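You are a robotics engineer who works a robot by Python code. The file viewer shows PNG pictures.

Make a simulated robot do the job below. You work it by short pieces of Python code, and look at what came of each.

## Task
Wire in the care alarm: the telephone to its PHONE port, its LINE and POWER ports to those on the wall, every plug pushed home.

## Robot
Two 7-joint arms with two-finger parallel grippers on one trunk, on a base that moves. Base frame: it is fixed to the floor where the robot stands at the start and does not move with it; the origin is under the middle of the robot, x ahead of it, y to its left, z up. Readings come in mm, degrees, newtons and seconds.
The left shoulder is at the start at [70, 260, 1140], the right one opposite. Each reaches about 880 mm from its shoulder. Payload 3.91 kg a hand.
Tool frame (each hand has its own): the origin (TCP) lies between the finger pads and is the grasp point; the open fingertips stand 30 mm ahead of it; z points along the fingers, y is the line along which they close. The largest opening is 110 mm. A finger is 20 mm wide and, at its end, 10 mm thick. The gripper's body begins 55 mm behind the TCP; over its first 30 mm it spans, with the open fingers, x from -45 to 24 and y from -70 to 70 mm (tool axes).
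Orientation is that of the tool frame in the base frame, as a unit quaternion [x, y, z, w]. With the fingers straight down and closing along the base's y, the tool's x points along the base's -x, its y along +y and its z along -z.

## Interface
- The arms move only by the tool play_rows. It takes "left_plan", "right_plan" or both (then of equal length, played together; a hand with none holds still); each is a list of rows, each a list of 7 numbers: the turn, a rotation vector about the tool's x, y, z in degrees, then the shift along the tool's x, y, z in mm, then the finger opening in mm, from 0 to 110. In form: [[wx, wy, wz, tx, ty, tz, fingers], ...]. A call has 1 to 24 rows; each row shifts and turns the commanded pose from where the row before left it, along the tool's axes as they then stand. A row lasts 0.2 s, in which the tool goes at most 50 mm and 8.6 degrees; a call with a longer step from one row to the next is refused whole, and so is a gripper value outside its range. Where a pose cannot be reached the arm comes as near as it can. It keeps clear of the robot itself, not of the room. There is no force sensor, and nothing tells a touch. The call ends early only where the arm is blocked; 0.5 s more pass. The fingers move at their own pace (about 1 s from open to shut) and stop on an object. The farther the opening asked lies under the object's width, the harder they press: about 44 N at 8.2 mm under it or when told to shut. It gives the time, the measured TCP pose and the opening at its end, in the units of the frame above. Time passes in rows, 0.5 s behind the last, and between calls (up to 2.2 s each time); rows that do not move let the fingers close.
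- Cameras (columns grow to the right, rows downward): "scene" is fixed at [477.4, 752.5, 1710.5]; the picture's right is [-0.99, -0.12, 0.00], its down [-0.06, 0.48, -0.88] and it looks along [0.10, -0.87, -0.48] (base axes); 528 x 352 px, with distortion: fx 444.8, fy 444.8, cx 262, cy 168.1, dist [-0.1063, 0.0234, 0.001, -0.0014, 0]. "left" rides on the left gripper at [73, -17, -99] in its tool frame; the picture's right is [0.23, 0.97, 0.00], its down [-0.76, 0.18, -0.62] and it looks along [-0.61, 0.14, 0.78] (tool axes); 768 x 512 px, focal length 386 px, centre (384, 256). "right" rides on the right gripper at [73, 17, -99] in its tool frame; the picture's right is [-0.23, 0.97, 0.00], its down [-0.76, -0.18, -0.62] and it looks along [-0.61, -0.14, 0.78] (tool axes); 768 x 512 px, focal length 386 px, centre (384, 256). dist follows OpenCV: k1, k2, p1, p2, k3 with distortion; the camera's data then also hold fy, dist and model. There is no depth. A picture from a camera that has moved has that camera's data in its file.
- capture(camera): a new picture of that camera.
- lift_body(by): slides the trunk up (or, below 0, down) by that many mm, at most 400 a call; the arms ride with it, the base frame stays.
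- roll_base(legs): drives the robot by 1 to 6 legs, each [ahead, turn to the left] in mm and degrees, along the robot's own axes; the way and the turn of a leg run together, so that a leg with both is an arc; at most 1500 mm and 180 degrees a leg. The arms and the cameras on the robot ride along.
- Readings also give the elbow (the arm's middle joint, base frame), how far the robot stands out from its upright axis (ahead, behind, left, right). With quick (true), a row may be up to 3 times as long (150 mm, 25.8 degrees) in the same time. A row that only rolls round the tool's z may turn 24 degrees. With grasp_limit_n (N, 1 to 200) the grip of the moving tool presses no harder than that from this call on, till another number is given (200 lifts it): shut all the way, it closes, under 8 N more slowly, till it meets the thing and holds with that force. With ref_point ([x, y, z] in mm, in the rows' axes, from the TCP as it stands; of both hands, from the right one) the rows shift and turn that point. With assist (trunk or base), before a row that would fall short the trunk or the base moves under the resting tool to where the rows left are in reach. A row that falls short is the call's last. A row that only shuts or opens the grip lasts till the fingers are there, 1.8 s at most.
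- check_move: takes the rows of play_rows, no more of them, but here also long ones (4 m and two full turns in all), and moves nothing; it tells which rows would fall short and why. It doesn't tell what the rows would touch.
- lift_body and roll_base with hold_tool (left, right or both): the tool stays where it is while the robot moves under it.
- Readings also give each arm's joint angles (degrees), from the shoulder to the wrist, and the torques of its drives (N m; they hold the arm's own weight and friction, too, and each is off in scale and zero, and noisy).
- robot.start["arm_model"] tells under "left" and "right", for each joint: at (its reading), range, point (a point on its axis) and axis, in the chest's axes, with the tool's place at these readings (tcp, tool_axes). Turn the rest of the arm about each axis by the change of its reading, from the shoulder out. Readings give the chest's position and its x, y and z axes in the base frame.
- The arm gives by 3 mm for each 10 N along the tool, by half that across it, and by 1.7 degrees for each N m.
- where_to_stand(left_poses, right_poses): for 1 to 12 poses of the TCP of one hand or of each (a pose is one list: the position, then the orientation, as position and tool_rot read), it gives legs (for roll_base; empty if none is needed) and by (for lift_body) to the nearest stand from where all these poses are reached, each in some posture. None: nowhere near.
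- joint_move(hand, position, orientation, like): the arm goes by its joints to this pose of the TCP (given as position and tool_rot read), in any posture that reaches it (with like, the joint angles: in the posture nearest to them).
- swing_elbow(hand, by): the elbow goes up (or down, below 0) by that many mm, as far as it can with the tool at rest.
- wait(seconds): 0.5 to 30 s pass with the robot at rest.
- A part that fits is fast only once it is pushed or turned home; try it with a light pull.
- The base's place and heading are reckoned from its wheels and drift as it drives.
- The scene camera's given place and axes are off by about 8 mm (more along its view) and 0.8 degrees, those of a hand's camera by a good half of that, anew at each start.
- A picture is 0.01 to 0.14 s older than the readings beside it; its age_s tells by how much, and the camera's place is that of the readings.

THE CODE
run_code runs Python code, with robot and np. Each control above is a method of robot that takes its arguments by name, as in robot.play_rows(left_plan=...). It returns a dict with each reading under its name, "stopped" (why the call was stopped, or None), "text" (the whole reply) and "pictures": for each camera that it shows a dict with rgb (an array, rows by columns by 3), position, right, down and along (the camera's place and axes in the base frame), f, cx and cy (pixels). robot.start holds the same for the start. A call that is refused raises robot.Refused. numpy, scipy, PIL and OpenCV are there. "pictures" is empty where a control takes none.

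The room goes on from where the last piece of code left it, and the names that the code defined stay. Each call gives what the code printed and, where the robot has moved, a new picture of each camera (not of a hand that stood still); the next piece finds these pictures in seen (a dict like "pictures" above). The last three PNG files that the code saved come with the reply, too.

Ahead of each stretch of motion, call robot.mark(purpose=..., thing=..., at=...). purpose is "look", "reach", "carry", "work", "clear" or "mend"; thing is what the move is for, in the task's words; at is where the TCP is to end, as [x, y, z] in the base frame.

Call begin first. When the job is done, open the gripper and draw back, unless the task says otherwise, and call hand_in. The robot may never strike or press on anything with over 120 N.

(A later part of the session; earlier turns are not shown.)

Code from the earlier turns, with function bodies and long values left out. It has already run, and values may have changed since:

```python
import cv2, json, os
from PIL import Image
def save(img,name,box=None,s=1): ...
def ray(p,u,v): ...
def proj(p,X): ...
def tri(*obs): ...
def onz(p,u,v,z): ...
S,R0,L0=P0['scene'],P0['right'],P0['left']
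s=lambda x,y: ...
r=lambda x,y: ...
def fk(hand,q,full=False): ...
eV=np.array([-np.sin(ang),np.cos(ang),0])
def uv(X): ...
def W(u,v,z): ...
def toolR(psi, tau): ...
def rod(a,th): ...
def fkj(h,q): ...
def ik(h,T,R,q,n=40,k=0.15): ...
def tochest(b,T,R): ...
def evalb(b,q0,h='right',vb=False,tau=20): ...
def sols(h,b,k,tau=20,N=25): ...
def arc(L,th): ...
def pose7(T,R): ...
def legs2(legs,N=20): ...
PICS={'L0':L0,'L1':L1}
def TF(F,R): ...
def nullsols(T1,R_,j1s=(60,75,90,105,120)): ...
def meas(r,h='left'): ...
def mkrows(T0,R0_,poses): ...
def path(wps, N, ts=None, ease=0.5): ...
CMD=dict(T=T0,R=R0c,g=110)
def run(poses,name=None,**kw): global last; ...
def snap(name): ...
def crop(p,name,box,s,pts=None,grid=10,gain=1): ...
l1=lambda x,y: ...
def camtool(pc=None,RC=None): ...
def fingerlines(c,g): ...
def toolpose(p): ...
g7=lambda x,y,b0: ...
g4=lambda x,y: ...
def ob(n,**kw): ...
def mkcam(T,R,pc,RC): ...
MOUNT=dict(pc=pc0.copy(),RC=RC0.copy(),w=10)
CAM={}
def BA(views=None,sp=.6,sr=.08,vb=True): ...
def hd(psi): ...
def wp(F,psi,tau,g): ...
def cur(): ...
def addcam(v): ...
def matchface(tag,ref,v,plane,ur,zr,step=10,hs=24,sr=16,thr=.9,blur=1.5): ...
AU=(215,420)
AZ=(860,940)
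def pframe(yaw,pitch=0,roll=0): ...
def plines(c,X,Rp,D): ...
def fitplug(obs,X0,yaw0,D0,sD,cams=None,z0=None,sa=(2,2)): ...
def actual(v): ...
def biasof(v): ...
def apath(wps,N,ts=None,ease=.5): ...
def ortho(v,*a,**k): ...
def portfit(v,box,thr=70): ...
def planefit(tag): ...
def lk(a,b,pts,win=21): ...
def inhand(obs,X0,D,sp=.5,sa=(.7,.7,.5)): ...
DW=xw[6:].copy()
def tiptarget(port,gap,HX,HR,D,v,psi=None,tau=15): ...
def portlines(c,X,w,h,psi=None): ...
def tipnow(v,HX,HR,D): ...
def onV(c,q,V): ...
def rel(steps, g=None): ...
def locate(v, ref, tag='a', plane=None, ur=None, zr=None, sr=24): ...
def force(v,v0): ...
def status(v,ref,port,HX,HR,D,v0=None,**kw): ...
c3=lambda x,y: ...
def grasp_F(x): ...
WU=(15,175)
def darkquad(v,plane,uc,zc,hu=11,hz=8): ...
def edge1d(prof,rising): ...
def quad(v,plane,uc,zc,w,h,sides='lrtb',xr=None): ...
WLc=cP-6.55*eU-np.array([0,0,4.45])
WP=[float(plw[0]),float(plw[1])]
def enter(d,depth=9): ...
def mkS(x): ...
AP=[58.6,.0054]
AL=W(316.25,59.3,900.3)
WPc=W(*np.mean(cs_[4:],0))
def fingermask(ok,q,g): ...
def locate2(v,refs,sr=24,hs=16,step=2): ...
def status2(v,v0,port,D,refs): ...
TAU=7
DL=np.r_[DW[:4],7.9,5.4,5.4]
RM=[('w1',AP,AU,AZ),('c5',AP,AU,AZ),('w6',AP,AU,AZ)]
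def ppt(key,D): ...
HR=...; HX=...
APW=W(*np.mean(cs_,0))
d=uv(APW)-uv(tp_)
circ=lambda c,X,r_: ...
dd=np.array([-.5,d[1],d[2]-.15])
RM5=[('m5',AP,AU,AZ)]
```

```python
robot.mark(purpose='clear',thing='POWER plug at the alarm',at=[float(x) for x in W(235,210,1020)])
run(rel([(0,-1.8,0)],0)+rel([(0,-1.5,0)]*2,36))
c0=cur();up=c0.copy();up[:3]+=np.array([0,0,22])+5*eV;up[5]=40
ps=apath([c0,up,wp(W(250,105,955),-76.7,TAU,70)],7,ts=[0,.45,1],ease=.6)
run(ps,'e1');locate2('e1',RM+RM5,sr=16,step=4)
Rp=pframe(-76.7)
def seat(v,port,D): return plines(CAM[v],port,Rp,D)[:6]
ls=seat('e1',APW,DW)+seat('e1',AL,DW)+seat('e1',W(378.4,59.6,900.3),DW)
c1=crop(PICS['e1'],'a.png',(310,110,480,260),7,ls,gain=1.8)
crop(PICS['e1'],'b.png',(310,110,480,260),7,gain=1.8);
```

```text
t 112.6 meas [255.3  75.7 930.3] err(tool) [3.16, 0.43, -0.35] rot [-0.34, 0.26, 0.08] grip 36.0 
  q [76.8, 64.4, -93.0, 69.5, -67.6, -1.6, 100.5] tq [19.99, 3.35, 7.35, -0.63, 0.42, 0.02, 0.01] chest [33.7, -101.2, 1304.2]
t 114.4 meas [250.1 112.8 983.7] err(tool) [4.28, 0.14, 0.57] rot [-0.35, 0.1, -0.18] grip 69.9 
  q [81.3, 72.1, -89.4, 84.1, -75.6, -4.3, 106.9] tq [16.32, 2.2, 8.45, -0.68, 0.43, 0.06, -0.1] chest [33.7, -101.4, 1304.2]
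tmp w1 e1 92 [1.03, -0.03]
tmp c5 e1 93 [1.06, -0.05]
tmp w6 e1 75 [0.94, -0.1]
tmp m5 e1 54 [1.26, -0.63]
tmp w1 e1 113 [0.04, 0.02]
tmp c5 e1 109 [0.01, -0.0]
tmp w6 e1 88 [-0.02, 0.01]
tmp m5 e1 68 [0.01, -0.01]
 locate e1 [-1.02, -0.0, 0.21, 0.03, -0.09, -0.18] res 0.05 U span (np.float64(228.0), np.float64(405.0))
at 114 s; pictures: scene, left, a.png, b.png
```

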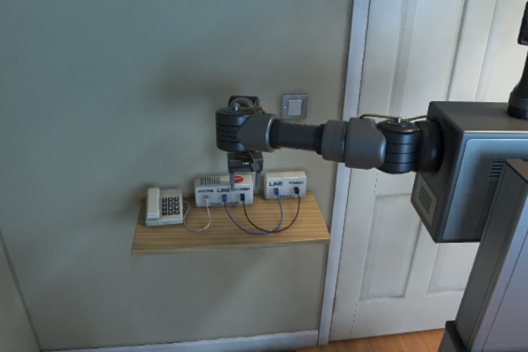

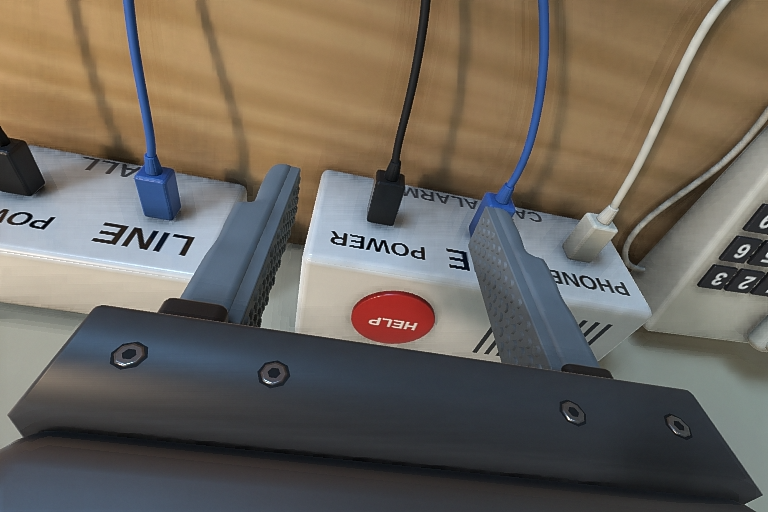

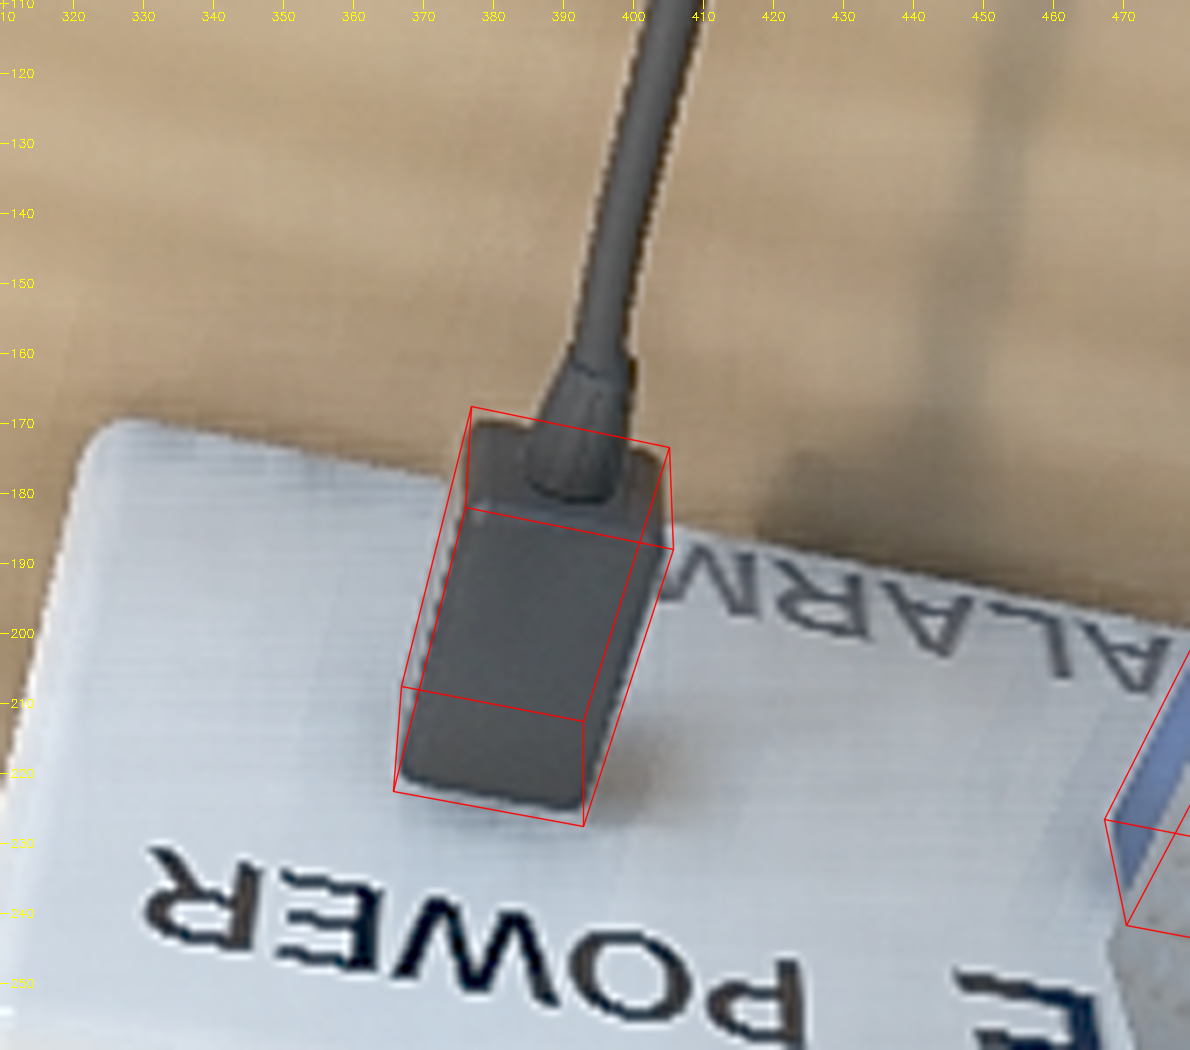

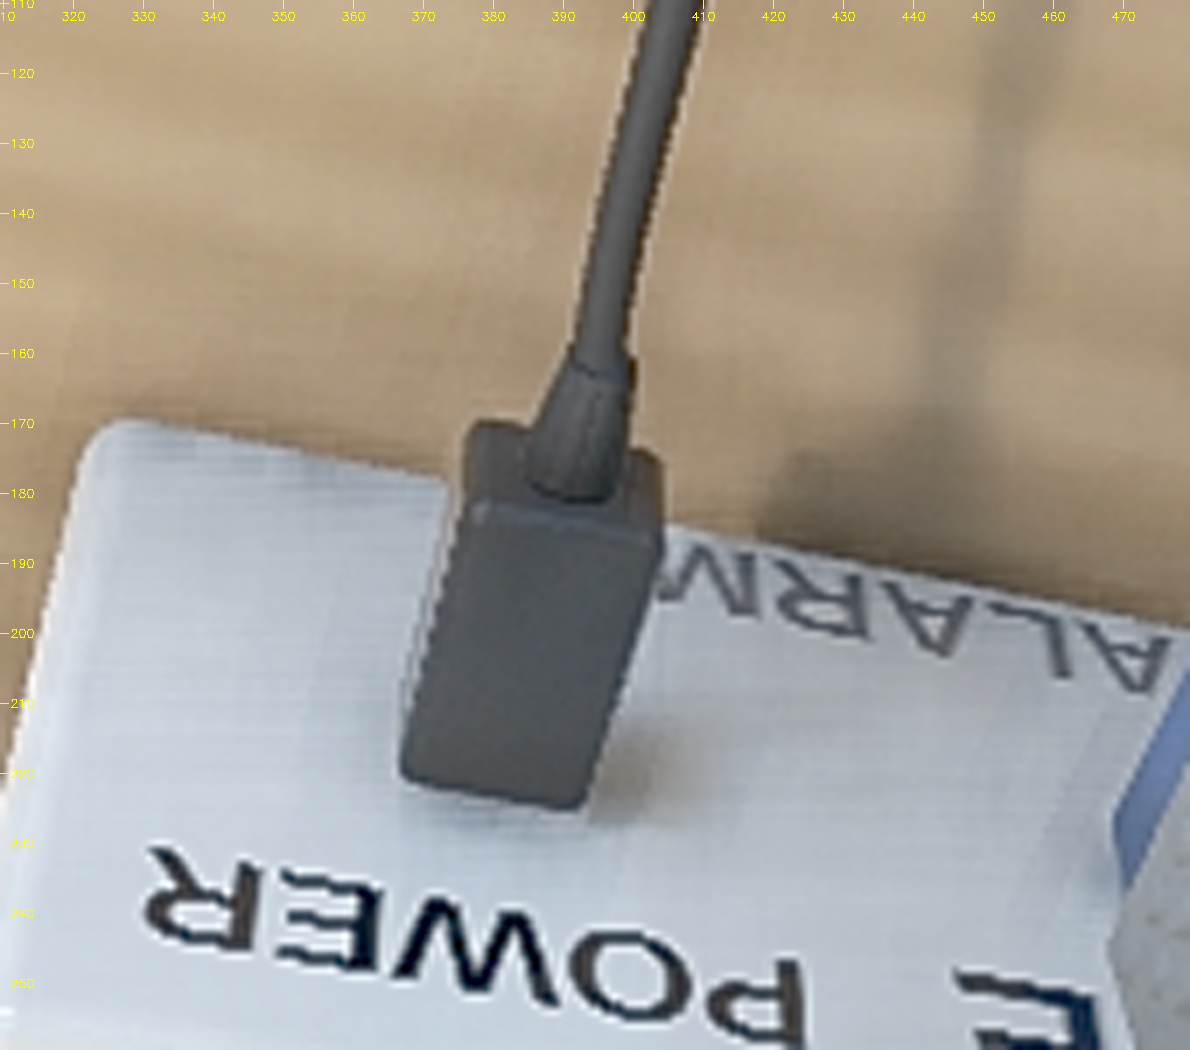

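```python
ps=apath([cur(),wp(W(235,190,990),-77,15,110)],7,ease=.7)
print(robot.check_move(left_plan=mkrows(CMD['T'],CMD['R'],ps))['text'])
run(ps,'e2');locate2('e2',RM+RM5+[('b5',WP,WU,(850,945)),('k5',WP,WU,(850,945))],sr=16,step=4)
ports=dict(aPHONE=W(378.4,59.6,900.3),aLINE=AL,aPOWER=APW,wLINE=WLc,wPOWER=WPc)
def sheet(v,name):
    tiles=[]
    for n,X in ports.items():
        c=proj(CAM[v],X+14*eV).astype(int);x0=int(np.clip(c[0]-40,0,688));y0=int(np.clip(c[1]-45,0,422))
        crop(PICS[v],'t.png',(x0,y0,x0+80,y0+90),5,seat(v,X,DW),grid=1000,gain=1.7);tiles.append(np.array(Image.open('t.png')))
    tiles.append(tiles[0]*0);Image.fromarray(np.vstack([np.hstack(tiles[:3]),np.hstack(tiles[3:])])).save(name);os.remove('t.png')
sheet('e1','a.png');sheet('e2','b.png')
sc=np.mean([robot.capture(camera='scene')['pictures']['scene']['rgb'] for i in range(3)],0).astype(np.uint8)
Image.fromarray(cv2.resize(np.vstack([S['rgb'][160:260,120:340],sc[160:260,120:340]]),None,fx=5,fy=5,interpolation=cv2.INTER_CUBIC)).save('c.png')
```

```text
every row is in reach
t 116.2 meas [ 235.4  200.5 1018.5] err(tool) [2.74, 0.43, -0.24] rot [-0.1, 0.1, -0.01] grip 107.9 
  q [79.6, 89.8, -85.8, 113.1, -71.1, -9.4, 116.7] tq [8.6, 2.35, 8.51, -0.33, 0.72, -0.04, -0.08] chest [33.7, -101.4, 1304.2]
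tmp w1 e2 135 [-0.04, 0.6]
tmp c5 e2 65 [0.05, 0.62]
tmp w6 e2 127 [-0.14, 0.56]
tmp m5 e2 67 [-0.25, 0.47]
tmp b5 e2 15 [1.28, 0.51]
tmp k5 e2 25 [0.54, 0.48]
tmp w1 e2 157 [0.01, 0.04]
tmp c5 e2 80 [0.0, 0.06]
tmp w6 e2 142 [-0.05, -0.0]
tmp m5 e2 82 [-0.01, -0.06]
tmp b5 e2 12 [0.06, -0.09]
tmp k5 e2 23 [-0.07, -0.05]
 locate e2 [-0.11, 0.97, 0.46, 0.08, 0.06, -0.11] res 0.07 U span (np.float64(32.0), np.float64(369.0))
at 116 s; pictures: scene, left, a.png, b.png, c.png
```

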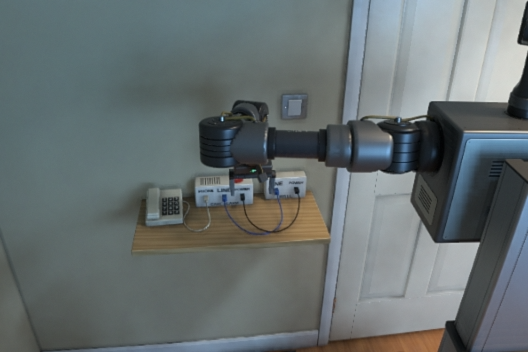

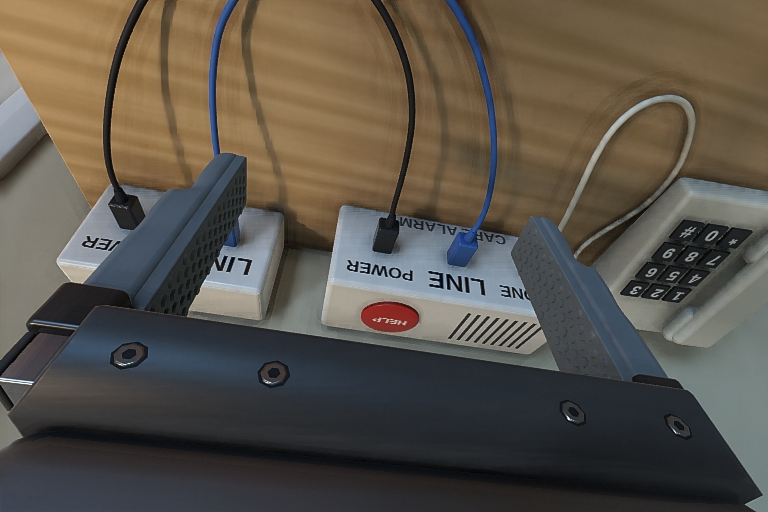

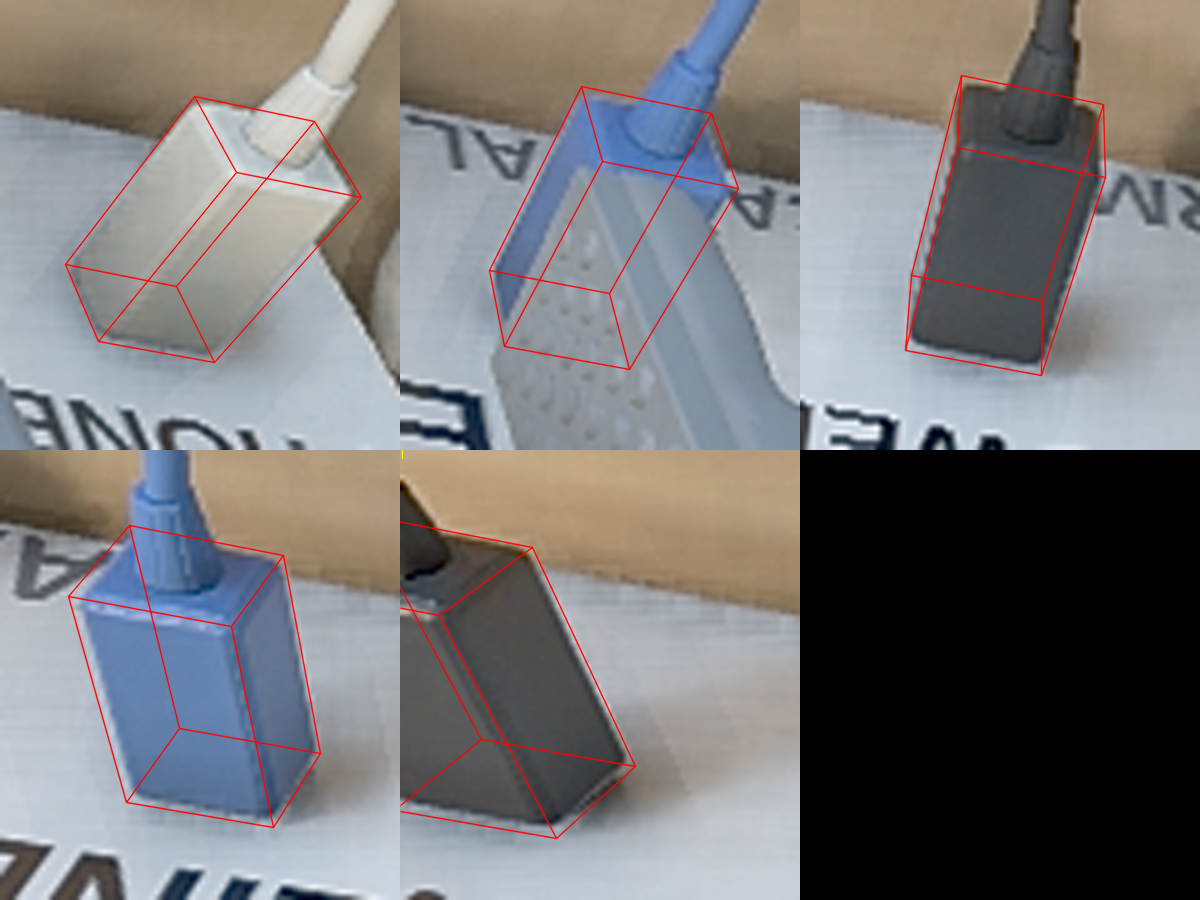

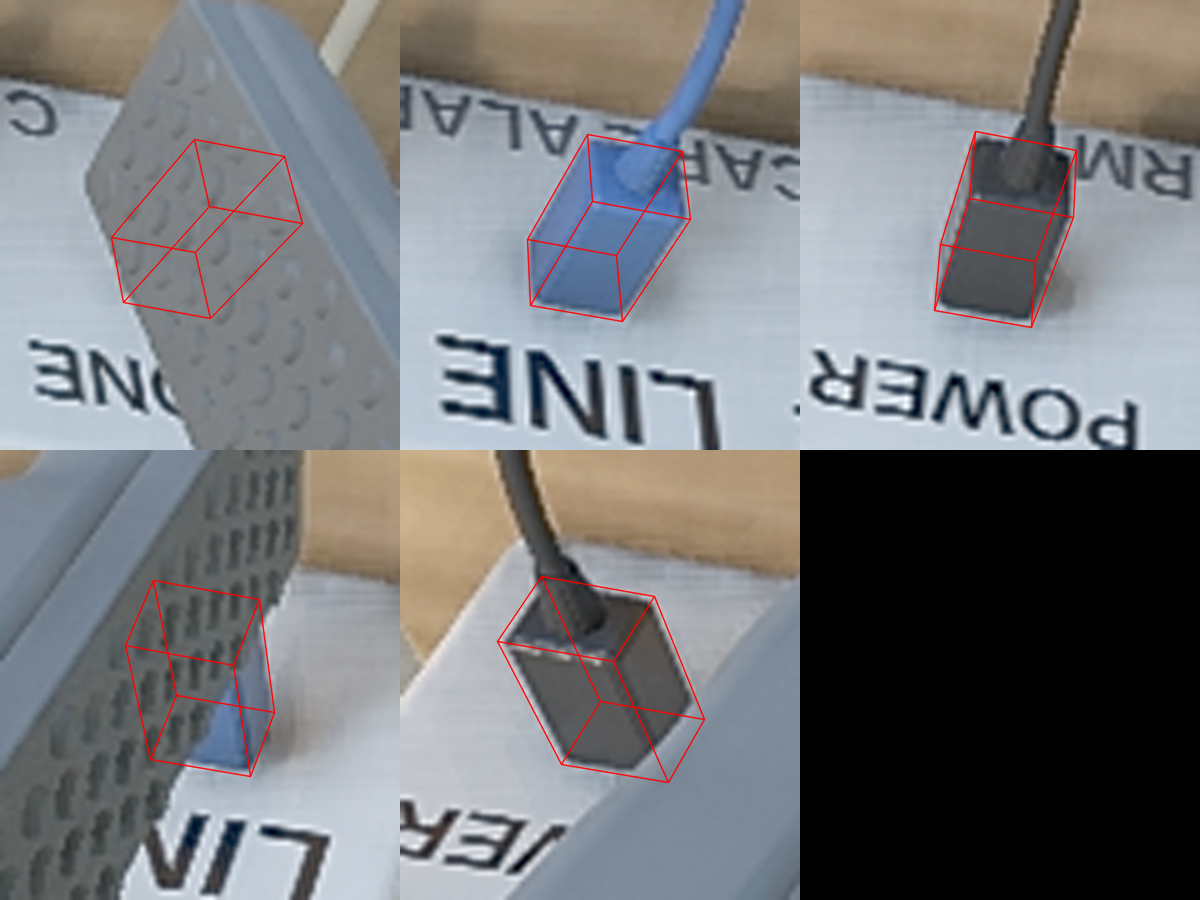

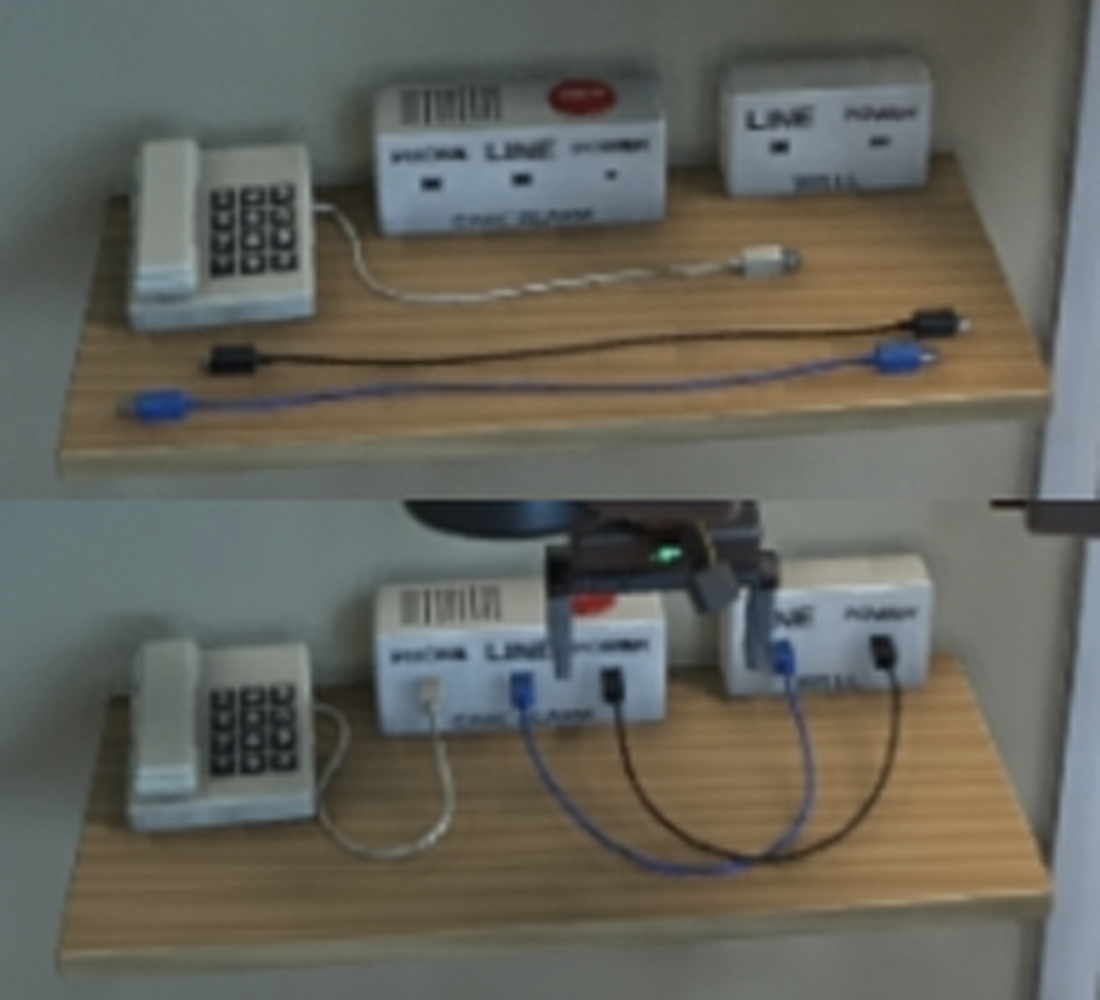

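Request:
hand_in()

```text
Handed in.
```

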